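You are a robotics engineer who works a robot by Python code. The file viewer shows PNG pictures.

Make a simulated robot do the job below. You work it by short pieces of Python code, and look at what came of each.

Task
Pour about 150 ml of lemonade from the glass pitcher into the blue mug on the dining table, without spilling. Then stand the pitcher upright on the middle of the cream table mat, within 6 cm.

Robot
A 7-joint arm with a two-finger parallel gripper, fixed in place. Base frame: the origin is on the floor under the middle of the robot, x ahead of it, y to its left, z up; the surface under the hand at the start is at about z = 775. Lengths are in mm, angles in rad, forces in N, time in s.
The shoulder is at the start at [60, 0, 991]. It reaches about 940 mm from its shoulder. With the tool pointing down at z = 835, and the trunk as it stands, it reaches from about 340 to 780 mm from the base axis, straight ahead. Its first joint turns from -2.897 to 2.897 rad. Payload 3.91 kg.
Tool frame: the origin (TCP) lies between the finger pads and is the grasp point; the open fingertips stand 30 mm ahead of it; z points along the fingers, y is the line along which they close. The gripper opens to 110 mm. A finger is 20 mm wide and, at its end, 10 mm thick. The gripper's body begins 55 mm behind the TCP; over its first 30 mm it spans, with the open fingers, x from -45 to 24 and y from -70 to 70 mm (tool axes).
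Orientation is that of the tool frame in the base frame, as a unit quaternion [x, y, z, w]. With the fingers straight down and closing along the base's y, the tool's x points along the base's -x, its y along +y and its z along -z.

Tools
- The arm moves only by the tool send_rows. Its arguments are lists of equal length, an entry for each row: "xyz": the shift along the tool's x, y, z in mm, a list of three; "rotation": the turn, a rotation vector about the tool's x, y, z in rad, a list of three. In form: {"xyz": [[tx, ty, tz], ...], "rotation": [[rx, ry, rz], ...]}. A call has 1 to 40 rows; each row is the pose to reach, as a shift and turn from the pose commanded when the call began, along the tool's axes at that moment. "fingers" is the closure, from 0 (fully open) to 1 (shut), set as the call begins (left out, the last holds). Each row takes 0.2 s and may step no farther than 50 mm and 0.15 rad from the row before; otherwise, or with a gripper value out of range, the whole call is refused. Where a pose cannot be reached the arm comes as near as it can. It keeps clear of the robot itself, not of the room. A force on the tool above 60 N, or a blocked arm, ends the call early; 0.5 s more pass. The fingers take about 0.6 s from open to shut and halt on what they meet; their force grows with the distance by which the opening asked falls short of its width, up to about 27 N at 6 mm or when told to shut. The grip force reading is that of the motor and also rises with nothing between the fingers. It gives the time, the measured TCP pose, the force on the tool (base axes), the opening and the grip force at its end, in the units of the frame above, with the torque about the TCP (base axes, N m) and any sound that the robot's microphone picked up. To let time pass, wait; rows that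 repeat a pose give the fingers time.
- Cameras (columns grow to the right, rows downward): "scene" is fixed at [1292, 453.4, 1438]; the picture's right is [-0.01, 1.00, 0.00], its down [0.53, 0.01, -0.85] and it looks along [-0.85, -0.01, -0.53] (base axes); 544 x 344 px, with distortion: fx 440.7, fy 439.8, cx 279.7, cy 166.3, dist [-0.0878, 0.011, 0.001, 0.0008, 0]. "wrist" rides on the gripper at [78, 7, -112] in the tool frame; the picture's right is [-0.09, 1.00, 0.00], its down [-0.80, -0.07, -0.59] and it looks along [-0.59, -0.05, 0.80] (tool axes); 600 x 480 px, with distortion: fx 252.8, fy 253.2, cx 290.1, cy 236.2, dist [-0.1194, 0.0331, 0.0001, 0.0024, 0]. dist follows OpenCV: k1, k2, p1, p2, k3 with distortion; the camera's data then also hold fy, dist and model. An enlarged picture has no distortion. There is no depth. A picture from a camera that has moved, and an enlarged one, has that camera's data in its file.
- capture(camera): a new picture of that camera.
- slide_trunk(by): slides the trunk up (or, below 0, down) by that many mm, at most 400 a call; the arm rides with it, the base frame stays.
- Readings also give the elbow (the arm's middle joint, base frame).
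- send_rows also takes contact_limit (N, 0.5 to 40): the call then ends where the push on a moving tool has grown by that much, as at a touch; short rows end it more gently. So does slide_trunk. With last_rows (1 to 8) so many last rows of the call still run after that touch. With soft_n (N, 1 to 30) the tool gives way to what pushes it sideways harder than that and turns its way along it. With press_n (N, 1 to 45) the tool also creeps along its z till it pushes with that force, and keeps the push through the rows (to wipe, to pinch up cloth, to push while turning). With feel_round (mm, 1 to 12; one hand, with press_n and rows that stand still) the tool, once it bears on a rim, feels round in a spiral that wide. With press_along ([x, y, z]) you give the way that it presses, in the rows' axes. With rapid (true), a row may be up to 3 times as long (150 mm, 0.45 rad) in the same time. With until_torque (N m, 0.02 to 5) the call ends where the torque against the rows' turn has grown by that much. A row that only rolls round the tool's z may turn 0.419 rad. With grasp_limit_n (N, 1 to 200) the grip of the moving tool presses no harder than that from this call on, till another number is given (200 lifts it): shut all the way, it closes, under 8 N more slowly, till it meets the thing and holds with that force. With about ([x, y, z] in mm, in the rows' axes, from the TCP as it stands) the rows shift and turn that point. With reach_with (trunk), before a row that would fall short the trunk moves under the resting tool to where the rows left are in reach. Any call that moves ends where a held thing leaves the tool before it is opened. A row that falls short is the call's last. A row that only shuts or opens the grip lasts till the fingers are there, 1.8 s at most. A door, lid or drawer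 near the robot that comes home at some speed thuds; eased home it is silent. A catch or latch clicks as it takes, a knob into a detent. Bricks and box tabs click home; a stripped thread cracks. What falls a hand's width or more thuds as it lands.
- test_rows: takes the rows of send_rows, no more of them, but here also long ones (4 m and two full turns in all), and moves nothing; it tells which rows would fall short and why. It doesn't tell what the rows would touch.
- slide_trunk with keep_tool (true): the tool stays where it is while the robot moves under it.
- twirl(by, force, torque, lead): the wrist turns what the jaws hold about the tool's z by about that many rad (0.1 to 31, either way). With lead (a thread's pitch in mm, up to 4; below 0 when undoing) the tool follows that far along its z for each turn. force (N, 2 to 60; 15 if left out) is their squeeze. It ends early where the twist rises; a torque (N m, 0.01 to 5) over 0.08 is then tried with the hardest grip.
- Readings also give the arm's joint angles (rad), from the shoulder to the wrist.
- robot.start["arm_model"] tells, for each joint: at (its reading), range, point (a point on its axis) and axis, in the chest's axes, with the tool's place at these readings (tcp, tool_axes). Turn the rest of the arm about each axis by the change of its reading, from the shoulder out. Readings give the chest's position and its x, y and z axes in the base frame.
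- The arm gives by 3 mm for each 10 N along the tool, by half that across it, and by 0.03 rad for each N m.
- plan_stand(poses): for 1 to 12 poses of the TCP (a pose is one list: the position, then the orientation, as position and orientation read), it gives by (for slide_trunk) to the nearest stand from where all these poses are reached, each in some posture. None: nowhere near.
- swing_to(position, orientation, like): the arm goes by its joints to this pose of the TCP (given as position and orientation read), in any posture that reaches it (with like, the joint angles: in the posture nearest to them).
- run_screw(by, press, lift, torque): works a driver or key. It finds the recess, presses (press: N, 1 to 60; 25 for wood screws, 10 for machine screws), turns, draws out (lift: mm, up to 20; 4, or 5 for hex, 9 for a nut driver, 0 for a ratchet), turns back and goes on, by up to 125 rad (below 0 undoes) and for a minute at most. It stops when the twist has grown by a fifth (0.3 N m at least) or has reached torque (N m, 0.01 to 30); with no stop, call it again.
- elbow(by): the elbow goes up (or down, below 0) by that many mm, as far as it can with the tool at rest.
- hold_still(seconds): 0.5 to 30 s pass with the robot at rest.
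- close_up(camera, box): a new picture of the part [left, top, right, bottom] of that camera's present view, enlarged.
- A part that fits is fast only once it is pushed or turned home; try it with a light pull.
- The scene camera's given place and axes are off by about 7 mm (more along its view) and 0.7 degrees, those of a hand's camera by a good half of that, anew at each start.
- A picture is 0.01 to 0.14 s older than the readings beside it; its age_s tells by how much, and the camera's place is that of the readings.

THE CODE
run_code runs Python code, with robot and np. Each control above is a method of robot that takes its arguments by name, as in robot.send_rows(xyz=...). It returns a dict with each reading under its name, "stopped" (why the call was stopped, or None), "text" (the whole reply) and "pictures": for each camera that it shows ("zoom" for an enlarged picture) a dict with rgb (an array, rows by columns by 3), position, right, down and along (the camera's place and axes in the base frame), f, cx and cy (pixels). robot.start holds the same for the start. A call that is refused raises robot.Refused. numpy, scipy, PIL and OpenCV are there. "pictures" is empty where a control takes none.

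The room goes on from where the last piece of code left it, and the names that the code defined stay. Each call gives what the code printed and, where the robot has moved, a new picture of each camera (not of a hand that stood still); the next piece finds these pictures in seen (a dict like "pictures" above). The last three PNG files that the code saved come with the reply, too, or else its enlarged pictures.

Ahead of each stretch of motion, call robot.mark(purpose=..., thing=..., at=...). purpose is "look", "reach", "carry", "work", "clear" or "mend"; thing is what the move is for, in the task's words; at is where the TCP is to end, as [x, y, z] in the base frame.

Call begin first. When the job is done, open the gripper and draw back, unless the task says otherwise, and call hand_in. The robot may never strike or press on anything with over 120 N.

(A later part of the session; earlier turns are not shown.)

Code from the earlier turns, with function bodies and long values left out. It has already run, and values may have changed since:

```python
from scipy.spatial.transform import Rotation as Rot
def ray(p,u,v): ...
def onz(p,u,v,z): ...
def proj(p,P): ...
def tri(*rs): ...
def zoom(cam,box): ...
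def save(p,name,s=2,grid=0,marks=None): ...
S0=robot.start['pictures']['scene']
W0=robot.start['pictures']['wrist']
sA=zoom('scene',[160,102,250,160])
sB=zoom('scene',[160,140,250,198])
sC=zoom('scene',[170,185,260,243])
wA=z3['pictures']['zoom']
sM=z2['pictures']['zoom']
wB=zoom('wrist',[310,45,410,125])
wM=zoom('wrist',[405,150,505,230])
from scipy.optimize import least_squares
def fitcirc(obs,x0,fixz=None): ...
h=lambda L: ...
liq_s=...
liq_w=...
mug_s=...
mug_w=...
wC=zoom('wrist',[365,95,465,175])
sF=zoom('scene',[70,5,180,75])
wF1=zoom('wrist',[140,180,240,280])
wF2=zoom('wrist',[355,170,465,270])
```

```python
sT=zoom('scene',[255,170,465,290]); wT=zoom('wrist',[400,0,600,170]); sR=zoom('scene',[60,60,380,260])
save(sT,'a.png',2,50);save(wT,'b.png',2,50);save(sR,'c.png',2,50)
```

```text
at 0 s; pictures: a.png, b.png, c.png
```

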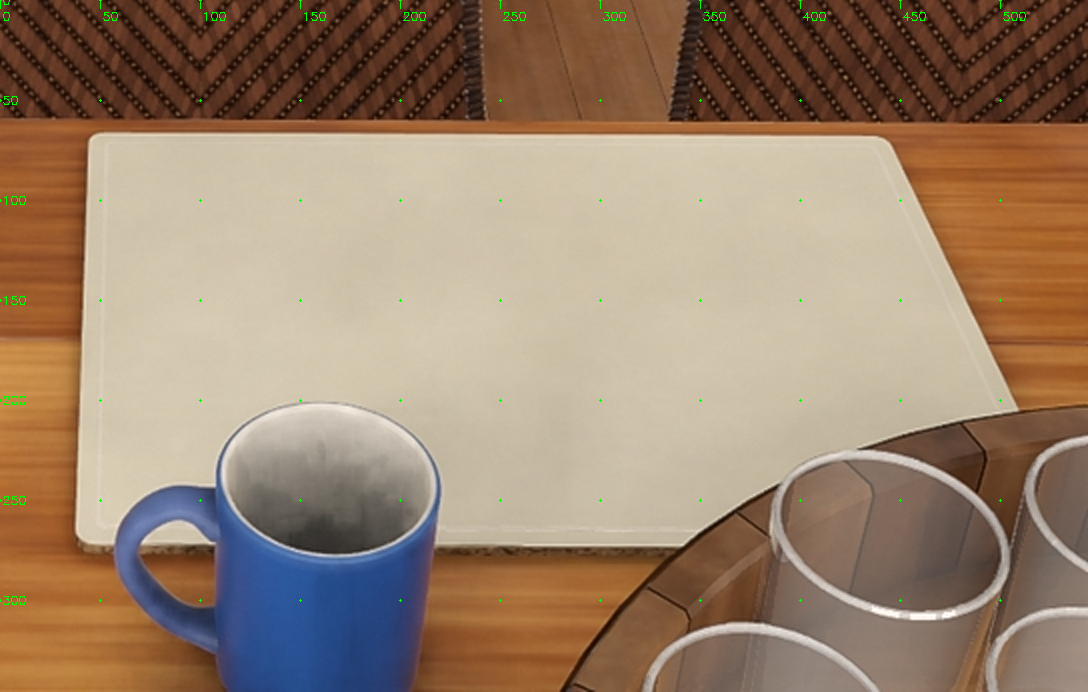

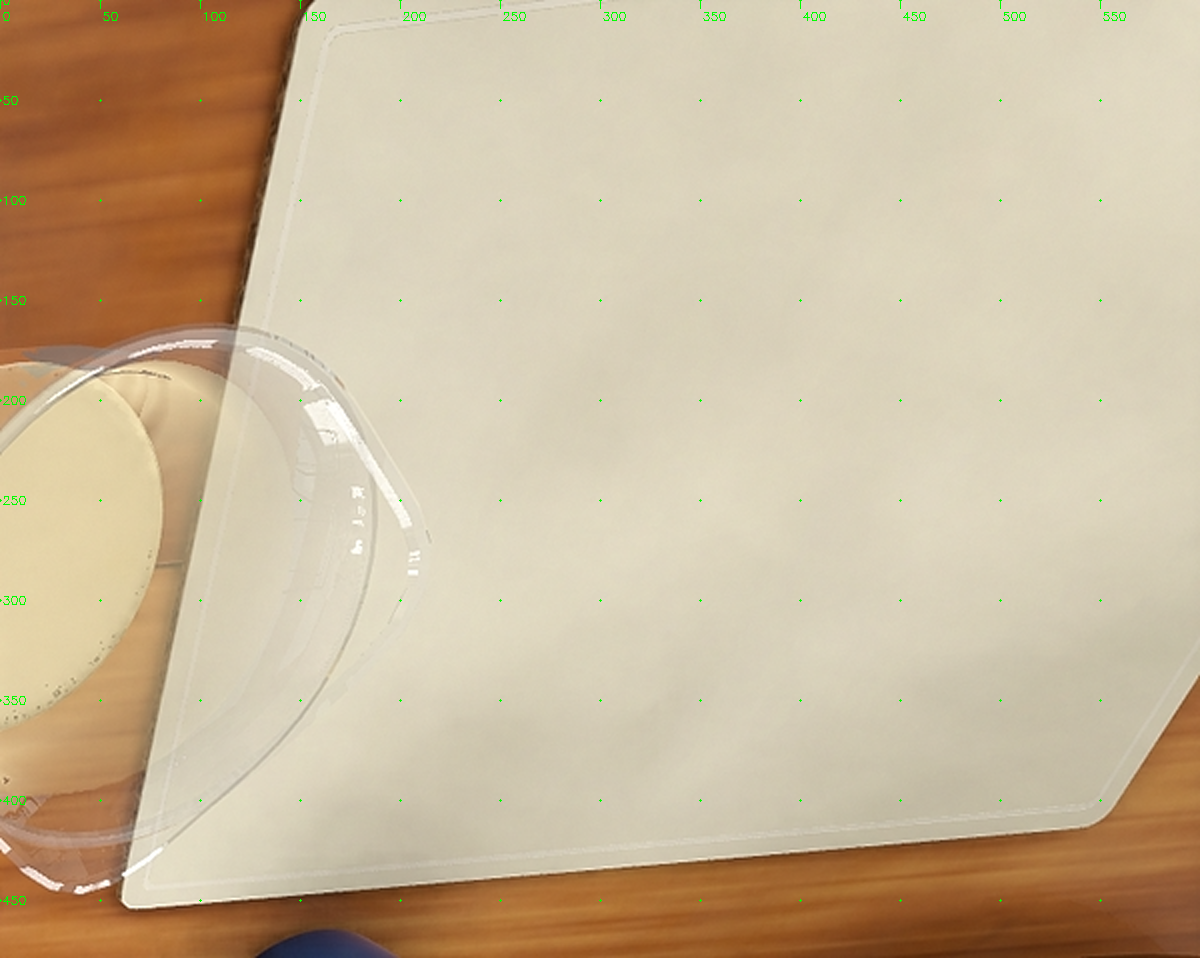

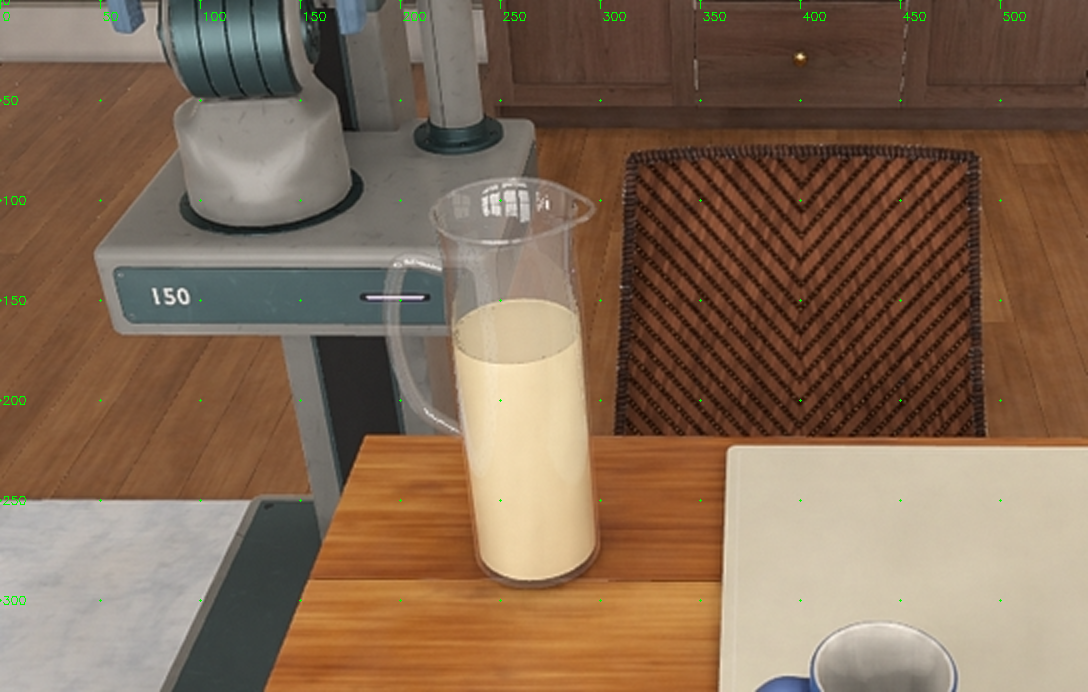

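```python
def pose(r): return np.array(r['position'],float),Rot.from_quat(r['orientation']).as_matrix()
P0,R0=pose(robot.start)
def isscene(p): return p['position'][0]>1200
def corr(p,c):
    c=c[:6] if isscene(p) else c[6:12]
    M=np.stack([p['right'],p['down'],p['along']],1)
    q=dict(p);q['position']=np.array(p['position'])+M@c[3:6]
    M2=M@Rot.from_rotvec(np.radians(c[:3])).as_matrix()
    q['right'],q['down'],q['along']=M2.T
    return q
# known points: (pic,uv,P,sigma mm)
known=[(sF,(145,306.5),P0+R0@[-10,-55,30],1),(sF,(162.5,291),P0+R0@[10,-55,30],1),(sF,(434.5,308),P0+R0@[-10,55,30],1),
(wF1,(377,85),P0+R0@[10,-55,30],.5),(wF1,(414,201),P0+R0@[-10,-55,30],.5),(wF2,(129,69),P0+R0@[10,55,30],.5),(wF2,(113,191),P0+R0@[-10,55,30],.5)]
for p,uv,P,s in known:
    o,d=ray(p,*uv);e=(P-o)-d*((P-o)@d);print(e.round(1))
matpts=[[(sT,(52.5,71.5)),(wT,(165,17))],[(sT,(49,263)),(wT,(72.5,443)),(wM,(69,73)),(wC,(291,372))]]
freepts=[[(sA,(166,203)),(wA,(198,246))],[(sB,(197,267)),(wA,(134,212))]]
lines=[[(sC,(0,263.5)),(sC,(543,265.5)),(sR,(160,290)),(wA,(0,260)),(wA,(380,222)),(wB,(0,364))],
       [(sM,(0,265)),(sM,(455,268)),(wM,(0,245)),(wM,(599,198))],
       [(sR,(183,218)),(sR,(133,345)),(W0,(266,0)),(W0,(292,262)),(W0,(275.5,107))]]
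circs=[[(sB,liq_s),(wA,liq_w)],[(sM,mug_s),(wM,mug_w)]]
def BA(ztab_sig=3):
    def res(x,show=False):
        c=x[:12];zt=x[12];out=list(c/np.array([.45,.45,.45,4,4,7,.25,.25,.25,2.3,2.3,3]))+[(zt-775)/ztab_sig]
        for p,uv,P,s in known:
            o,d=ray(corr(p,c),*uv);out+=list(np.cross(P-o,d)/s)
        for L in matpts:
            Q=np.array([onz(corr(p,c),*uv,zt+4) for p,uv in L]);out+=list(((Q-Q.mean(0))[:,:2]/.7).ravel())
            if show: print('mat',Q.round(1))
        for L in freepts:
            Q,e=tri(*[ray(corr(p,c),*uv) for p,uv in L]);out+=list(np.array(e)/1.5)
            if show: print('free',Q.round(1),np.round(e,1))
        for i,L in enumerate(lines):
            Q=np.array([onz(corr(p,c),*uv,zt) for p,uv in L])
            a,b=(1,0) if np.ptp(Q[:,1])>np.ptp(Q[:,0]) else (0,1)
            k=np.polyfit(Q[:,a],Q[:,b],1);e=Q[:,b]-np.polyval(k,Q[:,a]);out+=list(e/(.7 if i!=2 else 1.5))+[k[0]/.01]
            if show: print('line',k.round(4),e.round(1))
        for i,ob in enumerate(circs):
            cx,cy,r,z=x[13+4*i:17+4*i];ee=[]
            for p,pts in ob:
                q=corr(p,c)
                for u,v in pts:
                    P=onz(q,u,v,z);ee.append(np.hypot(P[0]-cx,P[1]-cy)-r)
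            out+=list(np.array(ee)/.7)
            if show: print('circ',x[13+4*i:17+4*i].round(1),np.std(ee).round(2))
        return np.array(out)
    r=least_squares(res,np.r_[np.zeros(12),775,500,294,39,966,710,513,39,877],x_scale='jac',diff_step=None)
    res(r.x,True);print(r.x[:13].round(2),r.cost)
    print('sd',np.sqrt(np.diag(np.linalg.inv(r.jac.T@r.jac))).round(2))
    return r.x
X=BA();C=X[:12];zt=X[12]
cc=lambda p:corr(p,C)
print('spout',tri(ray(cc(sA),438,102),ray(cc(wA),535,215)))
print('spout2',tri(ray(cc(sA),245,175),ray(cc(wA),320,421)))
print('mat',onz(cc(sT),438,73,zt+4),onz(cc(wT),547,402,zt+4))
base_s=h([(336,450),(355,495),(400,532),(460,552),(530,559),(600,551),(680,522),(740,480),(770,425)])
print('base',fitcirc([(cc(sC),base_s)],[500,294,42],fixz=zt+1))
lb_s=h([(350,440),(375,480),(430,514),(520,529),(610,517),(690,480),(740,435),(757,390)])
for z in (780,785,790): print('liq bottom',z,fitcirc([(cc(sC),lb_s)],[500,294,42],fixz=z))
```

```text
[  2.2   3.3 -10.5]
[  1.7   3.8 -10. ]
[  2.9   2.1 -10. ]
[ 1.  -1.1  1. ]
[ 1.6 -0.8  1.4]
[1.2 0.9 0.9]
[2.1 0.8 1.6]
mat [[392.9 433.6 780.5]
 [394.6 434.4 780.5]]
mat [[651.5 434.  780.5]
 [653.4 435.2 780.5]
 [654.2 435.6 780.5]
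 [653.7 435.8 780.5]]
free [ 502.4  255.7 1001. ] [0.7 0.7]
free [503.3 253.3 878.8] [0.5 0.5]
line [-1.300000e-03  5.343845e+02] [-0.2  0.9  1.  -0.4 -0.7 -0.6]
line [4.0000e-04 7.3113e+02] [-0.   1.3 -0.4 -0.9]
line [-6.200000e-03  1.475347e+02] [-0.   0.9  0.5 -0.  -1.4]
circ [502.4 297.1  39.7 955. ] 0.43
circ [716.  516.8  39.4 870.3] 0.57
[-6.1000e-01  3.1000e-01  3.7000e-01 -3.7200e+00  2.6100e+00  3.2500e+00
  8.0000e-02 -8.0000e-02 -1.8000e-01  4.3000e-01  2.4500e+00 -2.5600e+00
  7.7654e+02] 36.08412454233319
sd [0.13 0.17 0.12 2.58 2.01 3.82 0.17 0.14 0.13 0.49 0.57 0.7  1.98 0.83
 0.75 0.2  1.12 1.68 1.7  0.22 1.58]
spout (array([ 497.14437161,  351.27748835, 1037.12404838]), [np.float64(0.22859919206689458), np.float64(0.22859919206670537)])
spout2 (array([ 556.06130948,  295.05673143, 1040.52808739]), [np.float64(0.22015711398504093), np.float64(0.22015711398492382)])
mat [395.06150025 814.2021798  780.53797348] [652.35585752 812.90709392 780.53797348]
base (array([501.3, 295.8,  42.9]), array([-0.2,  0.1,  0.3, -0.1, -0.1, -0.1, -0.2,  0.3, -0.1]))
liq bottom 780 (array([497.9, 295. ,  40.3]), array([-0.3,  0. ,  0.3,  0.1, -0.1, -0.5,  0.2,  0.2]))
liq bottom 785 (array([504. , 296.1,  40. ]), array([-0.3,  0. ,  0.3,  0.1, -0.1, -0.5,  0.2,  0.2]))
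liq bottom 790 (array([510.1, 297.3,  39.7]), array([-0.2,  0. ,  0.3,  0.1, -0.1, -0.5,  0.2,  0.2]))
at 0 s; pictures: none, as the robot has not moved
```

```python
AM=robot.start['arm_model'];q0=np.array(AM['at']);lim=np.array(AM['range']);chest=np.array(robot.start['chest position'])
def fk(q,full=False):
    R=np.eye(3);t=np.zeros(3);pts=[];ax=[]
    for i in range(7):
        a=np.array(AM['axis'][i]);a=a/np.linalg.norm(a);p=np.array(AM['point'][i])
        pts.append(R@p+t+chest);ax.append(R@a)
        Ri=Rot.from_rotvec(a*(q[i]-q0[i])).as_matrix()
        t=t+R@(p-Ri@p);R=R@Ri
    P=R@np.array(AM['tcp'])+t+chest;Rt=R@np.array(AM['tool_axes']).T
    return (P,Rt,np.array(pts),np.array(ax)) if full else (P,Rt)
def ik(P,R,q,it=60):
    q=np.array(q,float)
    for _ in range(it):
        p,r,pts,ax=fk(q,True)
        e=np.r_[(P-p)/300,Rot.from_matrix(R@r.T).as_rotvec()]
        if np.linalg.norm(e)<1e-4:break
        J=np.vstack([np.cross(ax,p-pts).T/300,ax.T])
        dq=J.T@np.linalg.solve(J@J.T+1e-3*np.eye(6),e)
        dq*=min(1,.3/np.abs(dq).max());q=np.clip(q+dq,lim[:,0],lim[:,1])
    return q,np.linalg.norm(e)
Rz=lambda d:Rot.from_euler('z',d,degrees=True).as_matrix()
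Ry=lambda d:Rot.from_euler('y',d,degrees=True).as_matrix()
Rx=lambda d:Rot.from_euler('x',d,degrees=True).as_matrix()
RH=np.array([[0,0,1.],[0,-1,0],[1,0,0]]).T   # fingers along +X, camera on top
def hand(yaw,pitch,roll=0): return Rz(yaw)@Ry(pitch)@RH@Rz(roll)
print(hand(0,90,180).round(2))
sm=lambda s:(lambda t:t*t*(3-2*t))(np.clip(s,0,1))
def bez(Ps,s):
    Ps=[np.array(p,float) for p in Ps]
    while len(Ps)>1: Ps=[a+(b-a)*s for a,b in zip(Ps,Ps[1:])]
    return Ps[0]
def rows(cur,poses):
    P,R=cur
    return dict(xyz=[(R.T@(p-P)).tolist() for p,r in poses],rotation=[Rot.from_matrix(R.T@r).as_rotvec().tolist() for p,r in poses])
np.set_printoptions(suppress=True,linewidth=160)
for pit in (10,25):
  for sg in (1,-1):
    print('pitch',pit,'roll from',sg*180)
    G=np.array([502.4,297,856]);Rg=hand(3,pit);pre=G-95*Rg[:,2]
    path=[]
    for s in np.linspace(0,1,33)[1:]:
        u=sm(s);path.append((bez([P0,[440,150,1130],[380,230,980],pre],u),hand(3*u,90+(pit-90)*u,sg*180*(1-u))))
    q=q0.copy()
    for i,(p,r) in enumerate(path+[(G,Rg)]):
        q,e=ik(p,r,q)
        if i%8==7 or i==32:
            pts=fk(q,True)[2];print(i,q.round(2),round(e,3),'el',pts[3].round(),'wr',pts[5].round())
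    for s in np.linspace(0,1,10): q,e=ik(G+s*np.array([214,30,30]),Rx(-68*s)@Rg,q)
    pts=fk(q,True)[2];print('pour',q.round(2),round(e,3),pts[3].round(),pts[5].round())
    for s in np.linspace(1,0,10): q,e=ik(G+s*np.array([214,30,30]),Rx(-68*s)@Rg,q)
    for s in np.linspace(0,1,10): q,e=ik(G+s*np.array([21,327,4]),Rz(45*s)@Rg,q)
    pts=fk(q,True)[2];print('mat',q.round(2),round(e,3),pts[3].round(),pts[5].round())
    print(robot.test_rows(**rows((P0,R0),path+[(G,Rg)]))['text'])
```

```text
[[-1. -0.  0.]
 [-0.  1.  0.]
 [-0. -0. -1.]]
pitch 10 roll from 180
7 [-0.06  0.1   0.38  1.61 -0.13  1.24 -0.03] 0.0 el [ 130.   18. 1367.] wr [ 449.  169. 1358.]
15 [-0.09 -0.13  0.57  2.28 -0.73  0.5  -0.36] 0.0 el [  40.   19. 1373.] wr [ 294.  197. 1207.]
23 [-0.33  0.49  0.77  2.52 -2.06  1.34  0.08] 0.0 el [ 243.   91. 1315.] wr [ 212.  254. 1004.]
31 [-0.59  0.8   0.53  2.42 -2.2   1.7  -0.22] 0.0 el [ 293.  181. 1234.] wr [207. 282. 908.]
32 [-0.49  0.85  0.43  2.24 -2.39  1.53 -0.31] 0.0 el [ 324.  158. 1219.] wr [301. 287. 892.]
pour [-0.61  1.    0.09  1.51 -2.2   1.09 -1.75] 0.0 [ 337.  196. 1167.] [515. 356. 909.]
mat [-0.84  1.03  0.19  1.51 -2.86  0.81 -0.27] 0.118 [ 286.  261. 1156.] [388. 474. 895.]
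would fall short: row 30, 31, 32 (row 30: joint 4 at its end (1 is at the shoulder); short by 2.0 mm and 1.396 rad; another posture of the arm reaches the last pose; with reach_with the robot looks for a place from which the rows are in reach)
pitch 10 roll from -180
7 [-0.16  0.09  0.27  1.61 -0.12  1.24  0.94] 0.0 el [ 129.   21. 1367.] wr [ 448.  169. 1358.]
15 [-0.1  -0.13  0.55  2.28 -0.74  0.5   2.79] 0.0 el [  41.   18. 1373.] wr [ 294.  197. 1207.]
23 [ 1.09 -0.78  1.95  2.52  0.79 -0.46  3.  ] 0.0 el [ -38.  263. 1252.] wr [ 212.  254. 1004.]
31 [ 1.62 -0.76  2.57  2.43  1.09 -1.1   3.  ] 0.333 el [  93.  284. 1246.] wr [233. 269. 923.]
32 [ 1.87 -0.83  2.57  2.25  0.9  -1.06  3.  ] 0.381 el [ 169.  282. 1225.] wr [332. 261. 914.]
pour [ 1.93 -1.23  2.25  1.51  1.33 -0.51  1.76] 0.0 [ 217.  332. 1096.] [515. 356. 909.]
mat [ 1.95 -0.99  2.57  1.56  0.2  -0.72  3.  ] 0.7 [ 204.  303. 1175.] [453. 413. 953.]
would fall short: row 22, 23, 24, 25, 26, 27, 28, 29, 30, 31, 32, 33 (row 22: the arm would meet the robot's body; short by 4.0 mm and 0.035 rad; another posture of the arm reaches the last pose; with reach_with the robot looks for a place from which the rows are in reach)
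pitch 25 roll from 180
7 [-0.06  0.12  0.38  1.58 -0.12  1.29 -0.04] 0.0 el [ 138.   19. 1365.] wr [ 457.  169. 1360.]
15 [-0.12 -0.1   0.5   2.2  -0.48  0.6  -0.63] 0.0 el [  53.   17. 1374.] wr [ 316.  198. 1225.]
23 [-0.29  0.29  0.73  2.45 -1.86  0.93 -0.13] 0.0 el [ 184.   63. 1348.] wr [ 239.  255. 1058.]
31 [-0.48  0.56  0.61  2.42 -2.07  1.27 -0.4 ] 0.0 el [ 253.  125. 1297.] wr [231. 283. 983.]
32 [-0.41  0.72  0.5   2.23 -2.26  1.2  -0.44] 0.0 el [ 306.  126. 1255.] wr [317. 287. 943.]
pour [-0.6   1.05  0.18  1.32 -1.88  1.19 -2.05] 0.0 [ 343.  203. 1148.] [531. 404. 927.]
mat [-0.63  1.02  0.52  1.46 -2.63  0.54 -0.82] 0.0 [ 324.  218. 1162.] [399. 486. 947.]
every row is in reach
pitch 25 roll from -180
7 [-0.16  0.11  0.27  1.58 -0.11  1.29  0.93] 0.0 el [ 136.   23. 1366.] wr [ 457.  169. 1360.]
15 [-0.2  -0.1   0.43  2.2  -0.49  0.61  2.53] 0.0 el [  54.   15. 1374.] wr [ 316.  198. 1225.]
23 [ 1.05 -0.68  1.78  2.45  0.61 -0.15  3.  ] 0.0 el [ -31.  231. 1283.] wr [ 239.  255. 1058.]
31 [ 1.62 -0.55  2.57  2.42  1.07 -0.77  3.  ] 0.064 el [  92.  223. 1301.] wr [236. 280. 985.]
32 [ 1.88 -0.71  2.57  2.24  0.87 -0.74  3.  ] 0.241 el [ 163.  251. 1261.] wr [339. 267. 956.]
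pour [ 2.05 -1.17  2.45  1.32  1.89 -0.7   1.09] 0.0 [ 247.  310. 1113.] [531. 404. 927.]
mat [ 2.   -0.87  2.57  1.55  0.18 -0.36  3.  ] 0.806 [ 209.  275. 1212.] [ 474.  397. 1016.]
would fall short: row 23, 25, 26, 27, 28, 29, 30, 31, 32, 33 (row 23: the arm would meet the robot's body; short by 13.0 mm and 0.122 rad; another posture of the arm reaches the last pose; with reach_with the robot looks for a place from which the rows are in reach)
at 0 s; pictures: scene, wrist
```

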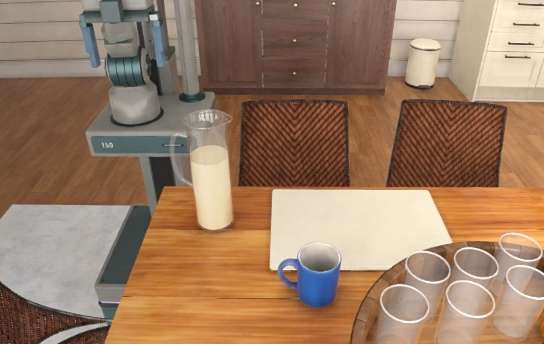

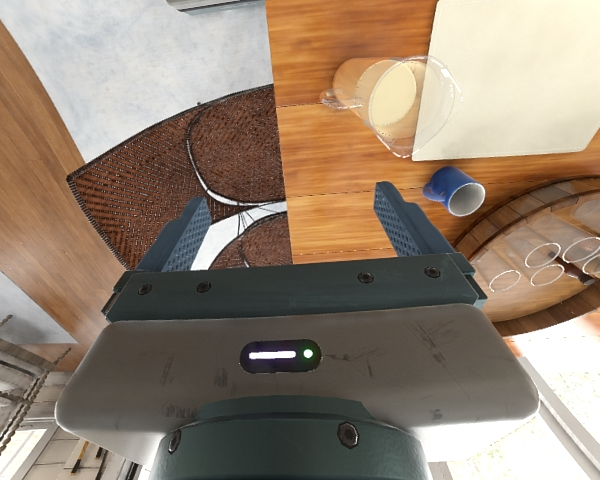

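```python
w=cc(W0);s_=cc(S0)
for z in (420,460):
    print(z,[onz(w,*uv,z).round() for uv in [(270,85),(240,92),(270,202),(240,203),(188,140)]])
for z in (750,800,850,900,950):
    print(z,'end chair corner',onz(w,68,179,z).round(),' near chair',onz(s_,243,103,z).round(),onz(s_,347,103,z).round())
def sim(path,q,show=8):
    for i,(p,r) in enumerate(path):
        q,e=ik(p,r,q)
        if i%show==show-1 or i==len(path)-1:
            pts=fk(q,True)[2];print(i,p.round(),q.round(2),round(e,3),'el',pts[3].round(),'wr',pts[5].round())
    return q
def box(x,y,z,n=5): return np.array([[a,b,c] for a in np.linspace(*x,n) for b in np.linspace(*y,n) for c in np.linspace(*z,n)])
def gp(w=110):
    return np.vstack([box((-10,10),(w/2,w/2+15),(-55,30)),box((-10,10),(-w/2-15,-w/2),(-55,30)),box((-24,24),(-70,70),(-85,-55)),box((-45,0),(-20,20),(-110,-55)),box((-40,40),(-75,75),(-140,-85)),box((40,95),(-25,40),(-140,-100))])
def clear(path,c=(502.4,297),r=43):
    out=[]
    for p,R in path:
        Q=p+gp()@R.T;d=np.hypot(Q[:,0]-c[0],Q[:,1]-c[1])-np.where(Q[:,2]>1015,r+4,r)
        d=np.hypot(np.maximum(d,0),np.maximum(Q[:,2]-1040,0))
        dh=np.linalg.norm(Q-np.clip(Q,[c[0]-6,c[1]-85,875],[c[0]+10,c[1]-40,1015]),axis=1)
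        out.append((round(d.min()),round(dh.min()),round(Q[:,2].min()-zt)))
    return out
pit=22;Rg=hand(3,pit);A=np.array([502.4,297,853]);G=A-10*Rg[:,2];pre=G-80*Rg[:,2]
path=[]
for s in np.linspace(0,1,35)[1:]:
    u=sm(s);path.append((bez([P0,[450,170,1150],[370,270,930],pre],u),hand(3*u,90+(pit-90)*u,180*(1-u))))
sim(path,q0,4);print(clear(path));print(clear([(G,Rg)]))
def steps(cur,path):
    L=[cur]+path
    return max(np.linalg.norm(b[0]-a[0]) for a,b in zip(L,L[1:])),max(Rot.from_matrix(a[1].T@b[1]).magnitude() for a,b in zip(L,L[1:]))
print(steps((P0,R0),path))
print(robot.test_rows(**rows((P0,R0),path+[(G,Rg)]))['text'])
```

```text
420 [array([519., 108., 420.]), array([529.,  10., 420.]), array([934.,  55., 420.]), array([927., -66., 420.]), array([ 660., -203.,  420.])]
460 [array([516., 111., 460.]), array([526.,  18., 460.]), array([912.,  60., 460.]), array([906., -55., 460.]), array([ 650., -185.,  460.])]
750 end chair corner [ 637. -411.  750.]  near chair [-207.  305.  750.] [-207.  691.  750.]
800 end chair corner [ 620. -358.  800.]  near chair [-97. 316. 800.] [-98. 673. 800.]
850 end chair corner [ 604. -305.  850.]  near chair [ 12. 326. 850.] [ 12. 656. 850.]
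900 end chair corner [ 588. -252.  900.]  near chair [122. 337. 900.] [121. 638. 900.]
950 end chair corner [ 572. -199.  950.]  near chair [231. 347. 950.] [231. 620. 950.]
3 [ 525.  173. 1188.] [-0.11  0.28  0.34  1.28 -0.11  1.55  0.32] 0.0 el [ 198.   28. 1347.] wr [ 515.  173. 1393.]
7 [ 499.  177. 1166.] [-0.08  0.15  0.39  1.52 -0.13  1.33  0.03] 0.0 el [ 150.   21. 1363.] wr [ 466.  177. 1368.]
11 [ 466.  191. 1121.] [-0.08  0.01  0.43  1.83 -0.19  1.01 -0.32] 0.0 el [  96.   19. 1372.] wr [ 398.  190. 1315.]
15 [ 434.  216. 1057.] [-0.15 -0.05  0.51  2.14 -0.48  0.66 -0.48] 0.0 el [  69.   20. 1373.] wr [ 328.  213. 1233.]
19 [411. 245. 989.] [-0.22  0.06  0.64  2.35 -1.29  0.58 -0.09] 0.0 el [ 105.   33. 1370.] wr [ 272.  240. 1139.]
23 [404. 270. 934.] [-0.37  0.3   0.66  2.44 -1.83  0.91  0.03] 0.0 el [ 183.   73. 1346.] wr [ 239.  263. 1055.]
27 [409. 286. 901.] [-0.51  0.5   0.58  2.44 -2.02  1.18 -0.15] 0.0 el [ 233.  120. 1311.] wr [228. 277. 996.]
31 [418. 292. 888.] [-0.57  0.59  0.51  2.42 -2.1   1.3  -0.3 ] 0.0 el [ 250.  144. 1290.] wr [229. 282. 967.]
33 [419. 293. 887.] [-0.58  0.6   0.5   2.42 -2.11  1.31 -0.32] 0.0 el [ 251.  148. 1288.] wr [229. 283. 963.]
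[(124, 149, 387), (123, 148, 386), (121, 145, 384), (118, 142, 381), (113, 138, 376), (108, 132, 371), (101, 126, 363), (93, 119, 354), (83, 110, 342), (73, 101, 329), (63, 93, 313), (58, 86, 296), (55, 83, 278), (58, 75, 258), (56, 60, 239), (37, 45, 219), (18, 32, 200), (0, 22, 180), (0, 15, 161), (0, 18, 144), (0, 34, 129), (0, 47, 117), (0, 59, 107), (9, 69, 99), (15, 76, 93), (20, 70, 89), (25, 65, 87), (28, 60, 86), (30, 55, 86), (31, 51, 87), (32, 47, 88), (32, 44, 89), (33, 43, 89), (33, 42, 89)]
[(8, 9, 59)]
(np.float64(20.018415739897826), 0.14980194377592068)
every row is in reach
at 0 s; pictures: scene, wrist
```

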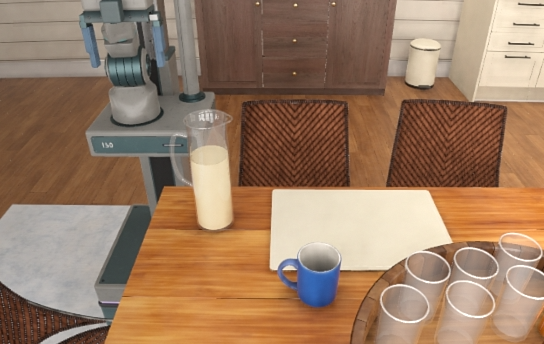

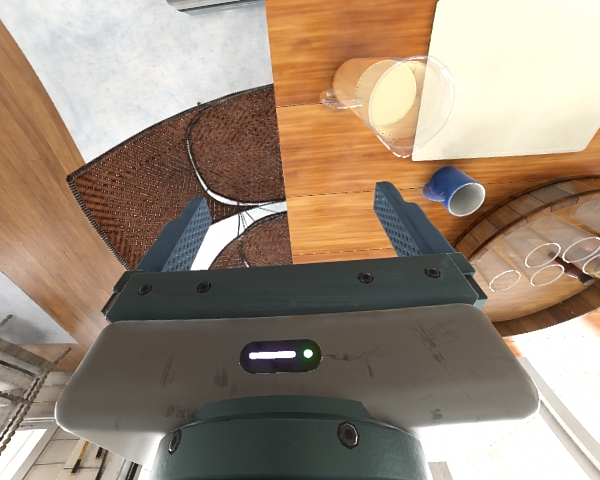

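```python
wCh=zoom('wrist',[50,70,300,290]);save(wCh,'a.png',2,50)
def trap(s,a=.2):
    s=np.clip(s,0,1);v=1/(1-a)
    return v*s*s/(2*a) if s<a else (1-v*(1-s)**2/(2*a) if s>1-a else v*(s-a/2))
pit=22;Rg=hand(6,pit);Rp=hand(9,pit);A=np.array([502.4,297,853]);G=A-10*Rg[:,2];pre=A-85*Rp[:,2]
path=[];N=36
for i in range(1,N+1):
    u=sm(i/N);o=trap(i/29,.15)
    path.append((bez([P0,[385,185,1165],[385,255,1010],pre],u),hand(9*o,90+(pit-90)*sm(i/27),180*(1-o))))
qpre=sim(path,q0,3);print(clear(path));print(clear([(G,Rg)]));print(steps((P0,R0),path))
print(robot.test_rows(**rows((P0,R0),path+[(G,Rg)]))['text'])
```

```text
2 [ 526.  174. 1192.] [-0.11  0.29  0.35  1.26 -0.11  1.57  0.3 ] 0.0 el [ 201.   29. 1346.] wr [ 517.  173. 1397.]
5 [ 504.  176. 1185.] [-0.07  0.17  0.4   1.44 -0.13  1.41 -0.04] 0.0 el [ 158.   21. 1361.] wr [ 473.  176. 1388.]
8 [ 475.  182. 1172.] [-0.05  0.02  0.43  1.67 -0.15  1.17 -0.4 ] 0.0 el [ 100.   18. 1372.] wr [ 413.  180. 1367.]
11 [ 446.  192. 1149.] [-0.08 -0.13  0.45  1.92 -0.21  0.9  -0.69] 0.0 el [  45.   15. 1373.] wr [ 349.  186. 1329.]
14 [ 423.  206. 1116.] [-0.11 -0.22  0.5   2.15 -0.41  0.62 -0.82] 0.0 el [   8.   13. 1370.] wr [ 293.  195. 1274.]
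17 [ 409.  222. 1075.] [ 0.06 -0.25  0.76  2.35 -0.94  0.39 -0.59] 0.0 el [  -8.   30. 1367.] wr [ 252.  206. 1206.]
20 [ 403.  239. 1030.] [ 0.45 -0.22  1.26  2.48 -1.78  0.45 -0.02] 0.0 el [  11.   64. 1366.] wr [ 227.  218. 1135.]
23 [404. 255. 985.] [ 0.17  0.34  1.24  2.54 -2.04  1.16 -0.27] 0.0 el [ 202.   12. 1347.] wr [ 219.  229. 1070.]
26 [409. 268. 945.] [-0.05  0.53  1.04  2.54 -2.18  1.36 -0.48] 0.0 el [ 266.   43. 1311.] wr [ 221.  239. 1022.]
29 [416. 277. 913.] [-0.13  0.65  0.95  2.51 -2.25  1.44 -0.51] 0.0 el [ 302.   63. 1281.] wr [229. 248. 990.]
32 [422. 283. 892.] [-0.17  0.73  0.9   2.48 -2.3   1.49 -0.5 ] 0.0 el [ 322.   75. 1260.] wr [235. 253. 969.]
35 [425. 285. 885.] [-0.18  0.76  0.88  2.47 -2.32  1.5  -0.49] 0.0 el [ 328.   79. 1252.] wr [237. 255. 962.]
[(124, 149, 387), (123, 148, 386), (122, 146, 385), (119, 144, 382), (116, 141, 378), (112, 138, 373), (108, 134, 366), (103, 131, 358), (99, 127, 348), (96, 123, 338), (94, 120, 326), (92, 116, 313), (90, 113, 299), (89, 109, 286), (89, 106, 271), (80, 102, 256), (67, 95, 242), (53, 86, 228), (38, 78, 215), (24, 71, 203), (16, 67, 192), (12, 67, 182), (17, 68, 173), (24, 63, 166), (28, 57, 159), (31, 52, 152), (32, 47, 144), (33, 43, 135), (32, 40, 125), (32, 38, 115), (31, 36, 107), (31, 34, 100), (30, 32, 95), (30, 31, 91), (30, 30, 88), (30, 30, 87)]
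[(8, 6, 59)]
(np.float64(16.28834758740153), 0.14824709328342942)
would fall short: row 26, 27, 28, 29, 30, 31, 32, 33, 34 (row 26: joint 4 at its end (1 is at the shoulder); short by 3.0 mm and 1.152 rad; another posture of the arm reaches the last pose; with reach_with the robot looks for a place from which the rows are in reach)
at 0 s; pictures: scene, wrist, a.png
```

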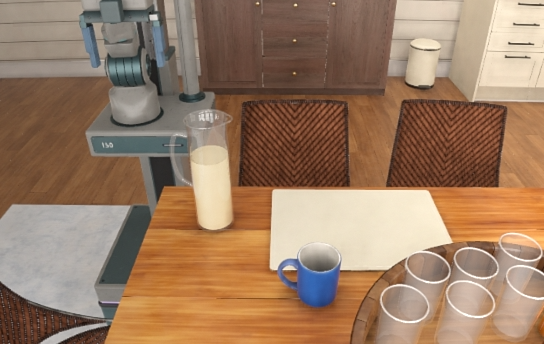

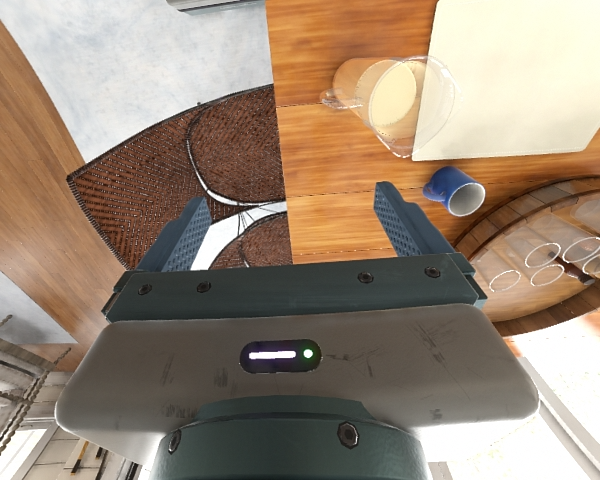

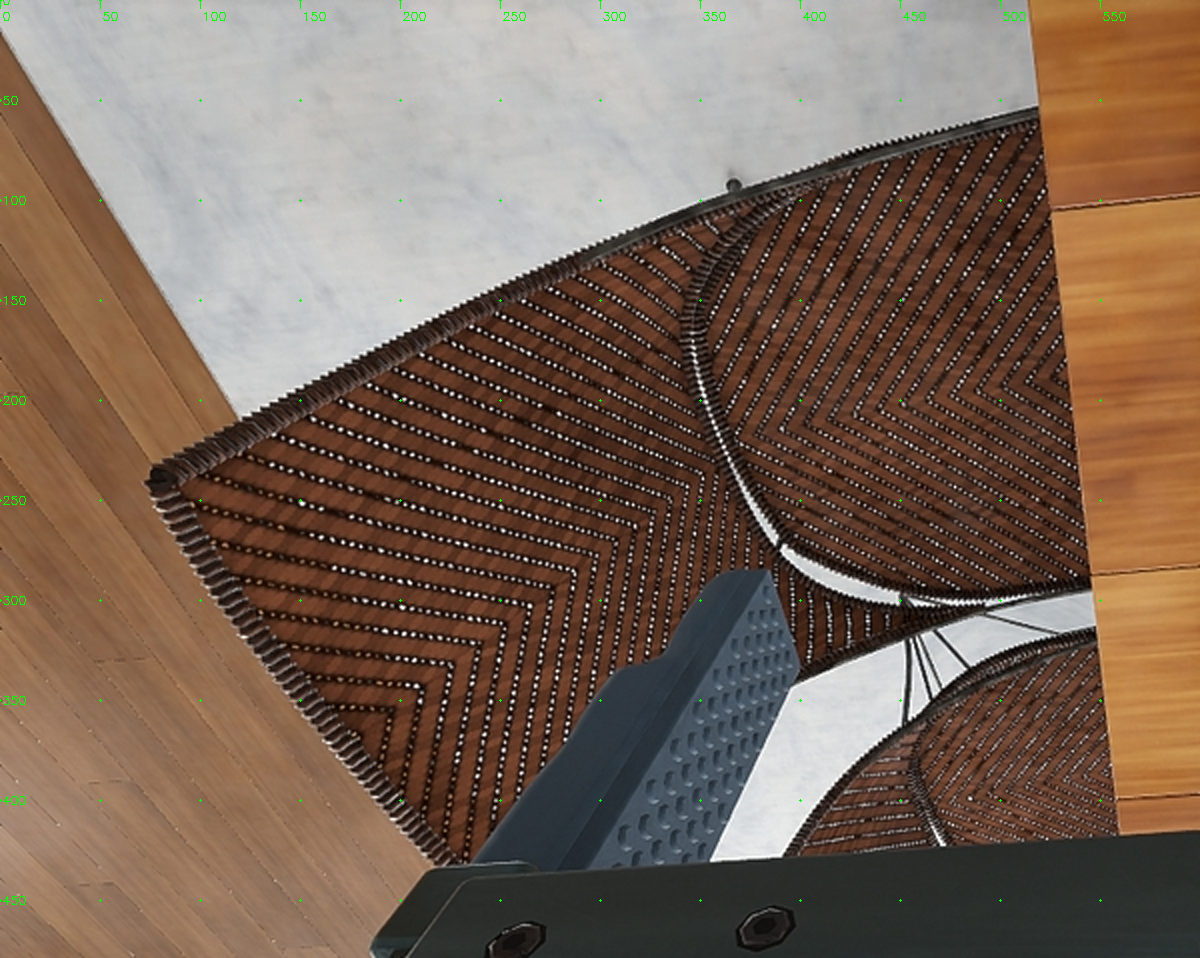

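```python
w=cc(wCh)
for zs in (430,470):
    a,b=onz(w,372,220,zs),onz(w,530,188,zs);print('seat line',a.round(),b.round())
for z in (800,850,900,950):
    print(z,onz(w,80,240,z).round(),onz(w,178,368,z).round(),onz(w,225,430,z).round())
from scipy.optimize import minimize
GP=gp();sh=np.array([60,0,992.])
def clr(p,R,c=(502.4,297),r=43):
    Q=p+GP@R.T;d=np.hypot(Q[:,0]-c[0],Q[:,1]-c[1])-np.where(Q[:,2]>1015,r+4,r)
    d=np.where(Q[:,2]>1040,np.hypot(np.maximum(d,0),Q[:,2]-1040),d)
    dh=np.linalg.norm(Q-np.clip(Q,[c[0]-6,c[1]-85,875],[c[0]+10,c[1]-40,1015]),axis=1)
    return min(d.min(),dh.min())
Rp=hand(6,pit);pre=A-82*Rp[:,2]
def mk(x,N=34):
    out=[]
    for i in range(1,N+1):
        u=sm(i/N);o=trap(i/x[6],.15)
        out.append((bez([P0,x[:3],x[3:6],pre],u),hand(6*o+x[8]*np.sin(np.pi*u),90+(pit-90)*sm(i/x[7]),180*(1-o))))
    return out
def ev(x):
    pa=mk(x);c=np.array([clr(*p) for p in pa]);W=np.array([p-205*r[:,2] for p,r in pa])
    ds=np.linalg.norm(W-sh,axis=1);dc=np.linalg.norm(W-[187,343,930],axis=1)
    return pa,c,ds,dc
def cost(x):
    pa,c,ds,dc=ev(x);L=np.sum(np.linalg.norm(np.diff([p for p,r in pa],axis=0),axis=1))
    return np.sum(np.maximum(32-c,0)**2)+np.sum(np.maximum(324-ds,0)**2)+np.sum(np.maximum(100-dc,0)**2)+.3*L+1e6*max(steps((P0,R0),pa)[1]-.142,0)**2+.2*x[8]**2
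r=minimize(cost,[385,230,1165,400,290,1030,31,27,0],method='Powell',bounds=[(300,520),(150,350),(1050,1260),(330,450),(200,350),(900,1200),(27,34),(20,34),(-20,20)],options=dict(maxfev=1500))
print(r.x.round(1));path,c,ds,dc=ev(r.x);print(c.round(),ds.round(),dc.round(),steps((P0,R0),path))
qpre=sim(path,q0,3)
print(robot.test_rows(**rows((P0,R0),path+[(G,Rg)]))['text'])
```

```text
seat line [ 749. -183.  430.] [716. 112. 430.]
seat line [ 735. -167.  470.] [704. 115. 470.]
800 [ 620. -355.  800.] [ 796. -343.  800.] [ 909. -336.  800.]
850 [ 603. -303.  850.] [ 763. -292.  850.] [ 865. -285.  850.]
900 [ 587. -250.  900.] [ 729. -240.  900.] [ 820. -235.  900.]
950 [ 571. -197.  950.] [ 696. -189.  950.] [ 775. -184.  950.]
[ 303.6  350.  1050.   379.4  304.8 1200.    31.7   23.4   -3.7]
[123. 119. 114. 107.  98.  88.  79.  73.  70.  70.  74.  79.  84.  87.  89.  88.  85.  81.  76.  71.  65.  59.  46.  34.  31.  35.  35.  34.  33.  31.  29.
  28.  28.  28.] [646. 639. 627. 612. 595. 576. 556. 536. 517. 499. 482. 467. 453. 441. 429. 418. 408. 398. 388. 378. 369. 360. 352. 346. 339. 333. 329. 325. 323. 323. 323.
 323. 324. 324.] [605. 596. 583. 565. 545. 522. 498. 473. 448. 425. 402. 381. 362. 343. 326. 309. 293. 277. 261. 245. 228. 213. 197. 183. 168. 153. 138. 125. 114. 106. 100.
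  97.  95.  95.] (np.float64(19.92931850996255), 0.13828277733156494)
2 [ 520.  184. 1185.] [-0.13  0.28  0.35  1.3  -0.12  1.53  0.36] 0.0 el [ 194.   31. 1348.] wr [ 509.  184. 1390.]
5 [ 483.  212. 1164.] [-0.15  0.14  0.41  1.55 -0.16  1.3   0.16] 0.0 el [ 144.   28. 1364.] wr [ 444.  212. 1365.]
8 [ 440.  246. 1142.] [-0.21  0.01  0.48  1.79 -0.29  1.06  0.03] 0.0 el [  92.   25. 1372.] wr [ 362.  247. 1331.]
11 [ 404.  276. 1125.] [-0.29 -0.07  0.57  1.97 -0.55  0.89  0.04] 0.0 el [  59.   21. 1374.] wr [ 286.  278. 1292.]
14 [ 382.  296. 1113.] [-0.34 -0.08  0.68  2.1  -0.92  0.85  0.11] 0.0 el [  50.   22. 1373.] wr [ 230.  298. 1250.]
17 [ 376.  305. 1098.] [-0.37 -0.04  0.75  2.21 -1.27  0.92  0.14] 0.0 el [  63.   29. 1373.] wr [ 201.  306. 1204.]
20 [ 383.  305. 1071.] [-0.39  0.06  0.78  2.3  -1.56  1.01  0.07] 0.0 el [  94.   43. 1370.] wr [ 196.  302. 1155.]
23 [ 396.  300. 1028.] [-0.4   0.18  0.76  2.37 -1.77  1.09 -0.09] 0.0 el [ 138.   61. 1361.] wr [ 207.  292. 1105.]
26 [411. 295. 972.] [-0.42  0.34  0.7   2.42 -1.97  1.17 -0.27] 0.0 el [ 192.   86. 1340.] wr [ 221.  281. 1049.]
29 [421. 291. 918.] [-0.46  0.51  0.61  2.44 -2.13  1.27 -0.37] 0.0 el [ 241.  114. 1309.] wr [232. 273. 995.]
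32 [426. 289. 886.] [-0.47  0.61  0.57  2.44 -2.21  1.33 -0.35] 0.0 el [ 268.  130. 1285.] wr [237. 269. 963.]
33 [427. 289. 884.] [-0.48  0.62  0.57  2.44 -2.21  1.33 -0.34] 0.0 el [ 270.  131. 1283.] wr [238. 269. 960.]
every row is in reach
at 0 s; pictures: scene, wrist
```

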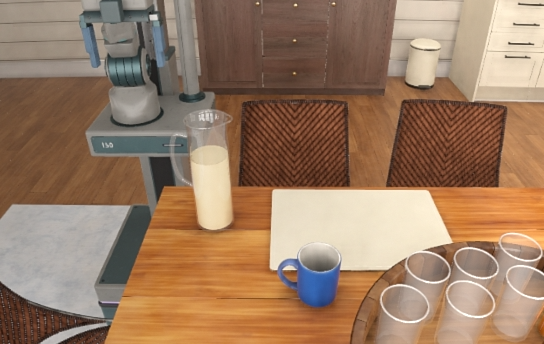

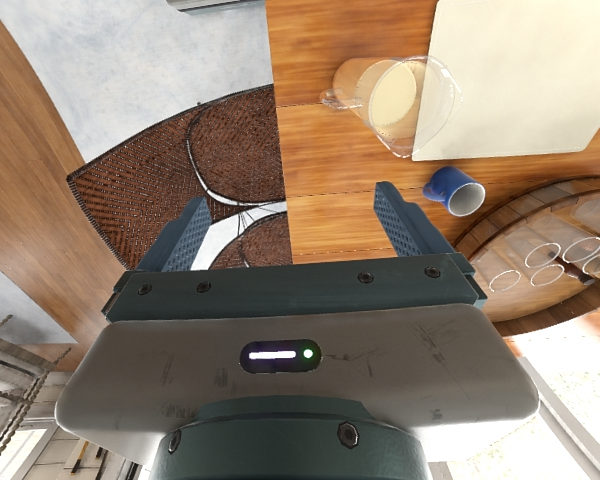

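```python
cur=(P0,R0);last=robot.start
def go(path,**k):
    global cur,last
    r=robot.send_rows(**rows(cur,path),**k);last=r
    cur=path[-1] if not r['stopped'] else pose(r)
    p,R=pose(r)
    print('t',r['t'],'stop',r['stopped'],'pos',p,'err',(p-path[-1][0]).round(1),np.degrees(Rot.from_matrix(R@path[-1][1].T).as_rotvec()).round(2),'F',r['wrist_force'],'T',r['torque'],'w',r['grip_width'],r['grip_force'],'q',r['joint angles'])
    return r
robot.mark(purpose='reach',thing='glass pitcher',at=G.round().tolist())
reach=path
r1=go(reach[:22]);print(r1['text'])
W1=robot.capture(camera='wrist')['pictures']['wrist']
print(proj(cc(W1),[[502,297,1038],[502,297,777],[716,517,870]]))
```

```text
t 5.7 stop None pos [ 385.8  302.1 1058.6] err [-1.2 -1.8  0.2] [-0.19  0.15 -0.32] F [0.5, 0.1, -0.2] T [0.0, 0.0, 0.0] w 110.0 0.1 q [-0.419, 0.099, 0.754, 2.334, -1.637, 1.051, 0.035]
t: 5.7
position: [385.8, 302.1, 1058.6]
orientation: [0.762, -0.337, 0.501, -0.233]
wrist_force: [0.5, 0.1, -0.2]
torque: [0.0, 0.0, 0.0]
grip_width: 110.0
grip_force: 0.1
joint angles: [-0.419, 0.099, 0.754, 2.334, -1.637, 1.051, 0.035]
elbow: [109.5, 50.2, 1366.6]
joints allow a turn about the tool's z of: [2.967, -2.967]
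trunk travel left (down, up): [-436.0, 174.0]
chest position: [-0.2, 0.3, 997.1]
chest axes: [[1.0, 0.0, 0.0], [0.0, 1.0, -0.0002], [0.0, 0.0002, 1.0]]
[[271.19979927 132.50749265]
 [404.16622311 212.30126555]
 [250.9308734  201.55982951]]
at 6 s; pictures: scene, wrist
```

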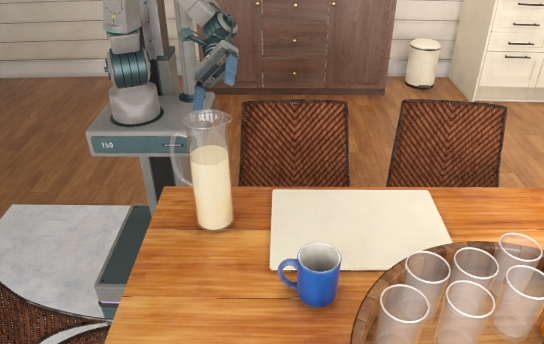

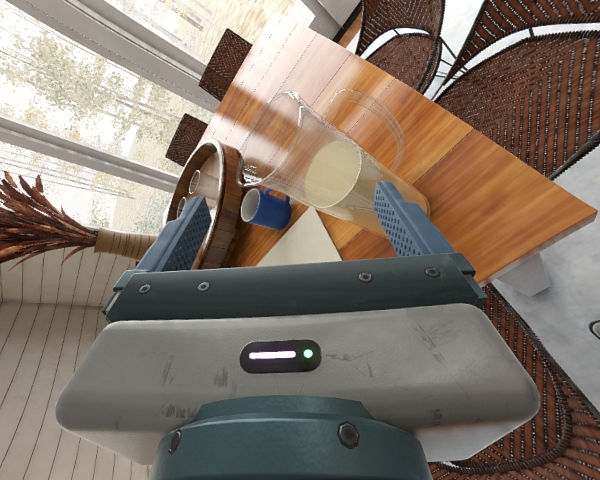

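```python
def circ(c,r,z,n=48):
    t=np.linspace(0,2*np.pi,n,endpoint=False);return np.stack([c[0]+r*np.cos(t),c[1]+r*np.sin(t),np.full(n,z)],1)
w1P=zoom('wrist',[225,75,440,245]);w1R=zoom('wrist',[225,80,345,200]);w1M=zoom('wrist',[225,165,325,245])
pc=(502.4,297.1);mc=(716,516.8)
mk_=[(circ(pc,39.7,955),(255,0,0)),(circ(pc,43,777),(255,0,0)),(circ(mc,39.4,870.3),(255,0,0))]
save(cc(w1P),'a.png',2,50,mk_);save(cc(w1R),'b.png',2,50);save(cc(w1M),'c.png',2,50,mk_)
s1F=zoom('scene',[160,20,270,120])
```

```text
at 6 s; pictures: a.png, b.png, c.png
```

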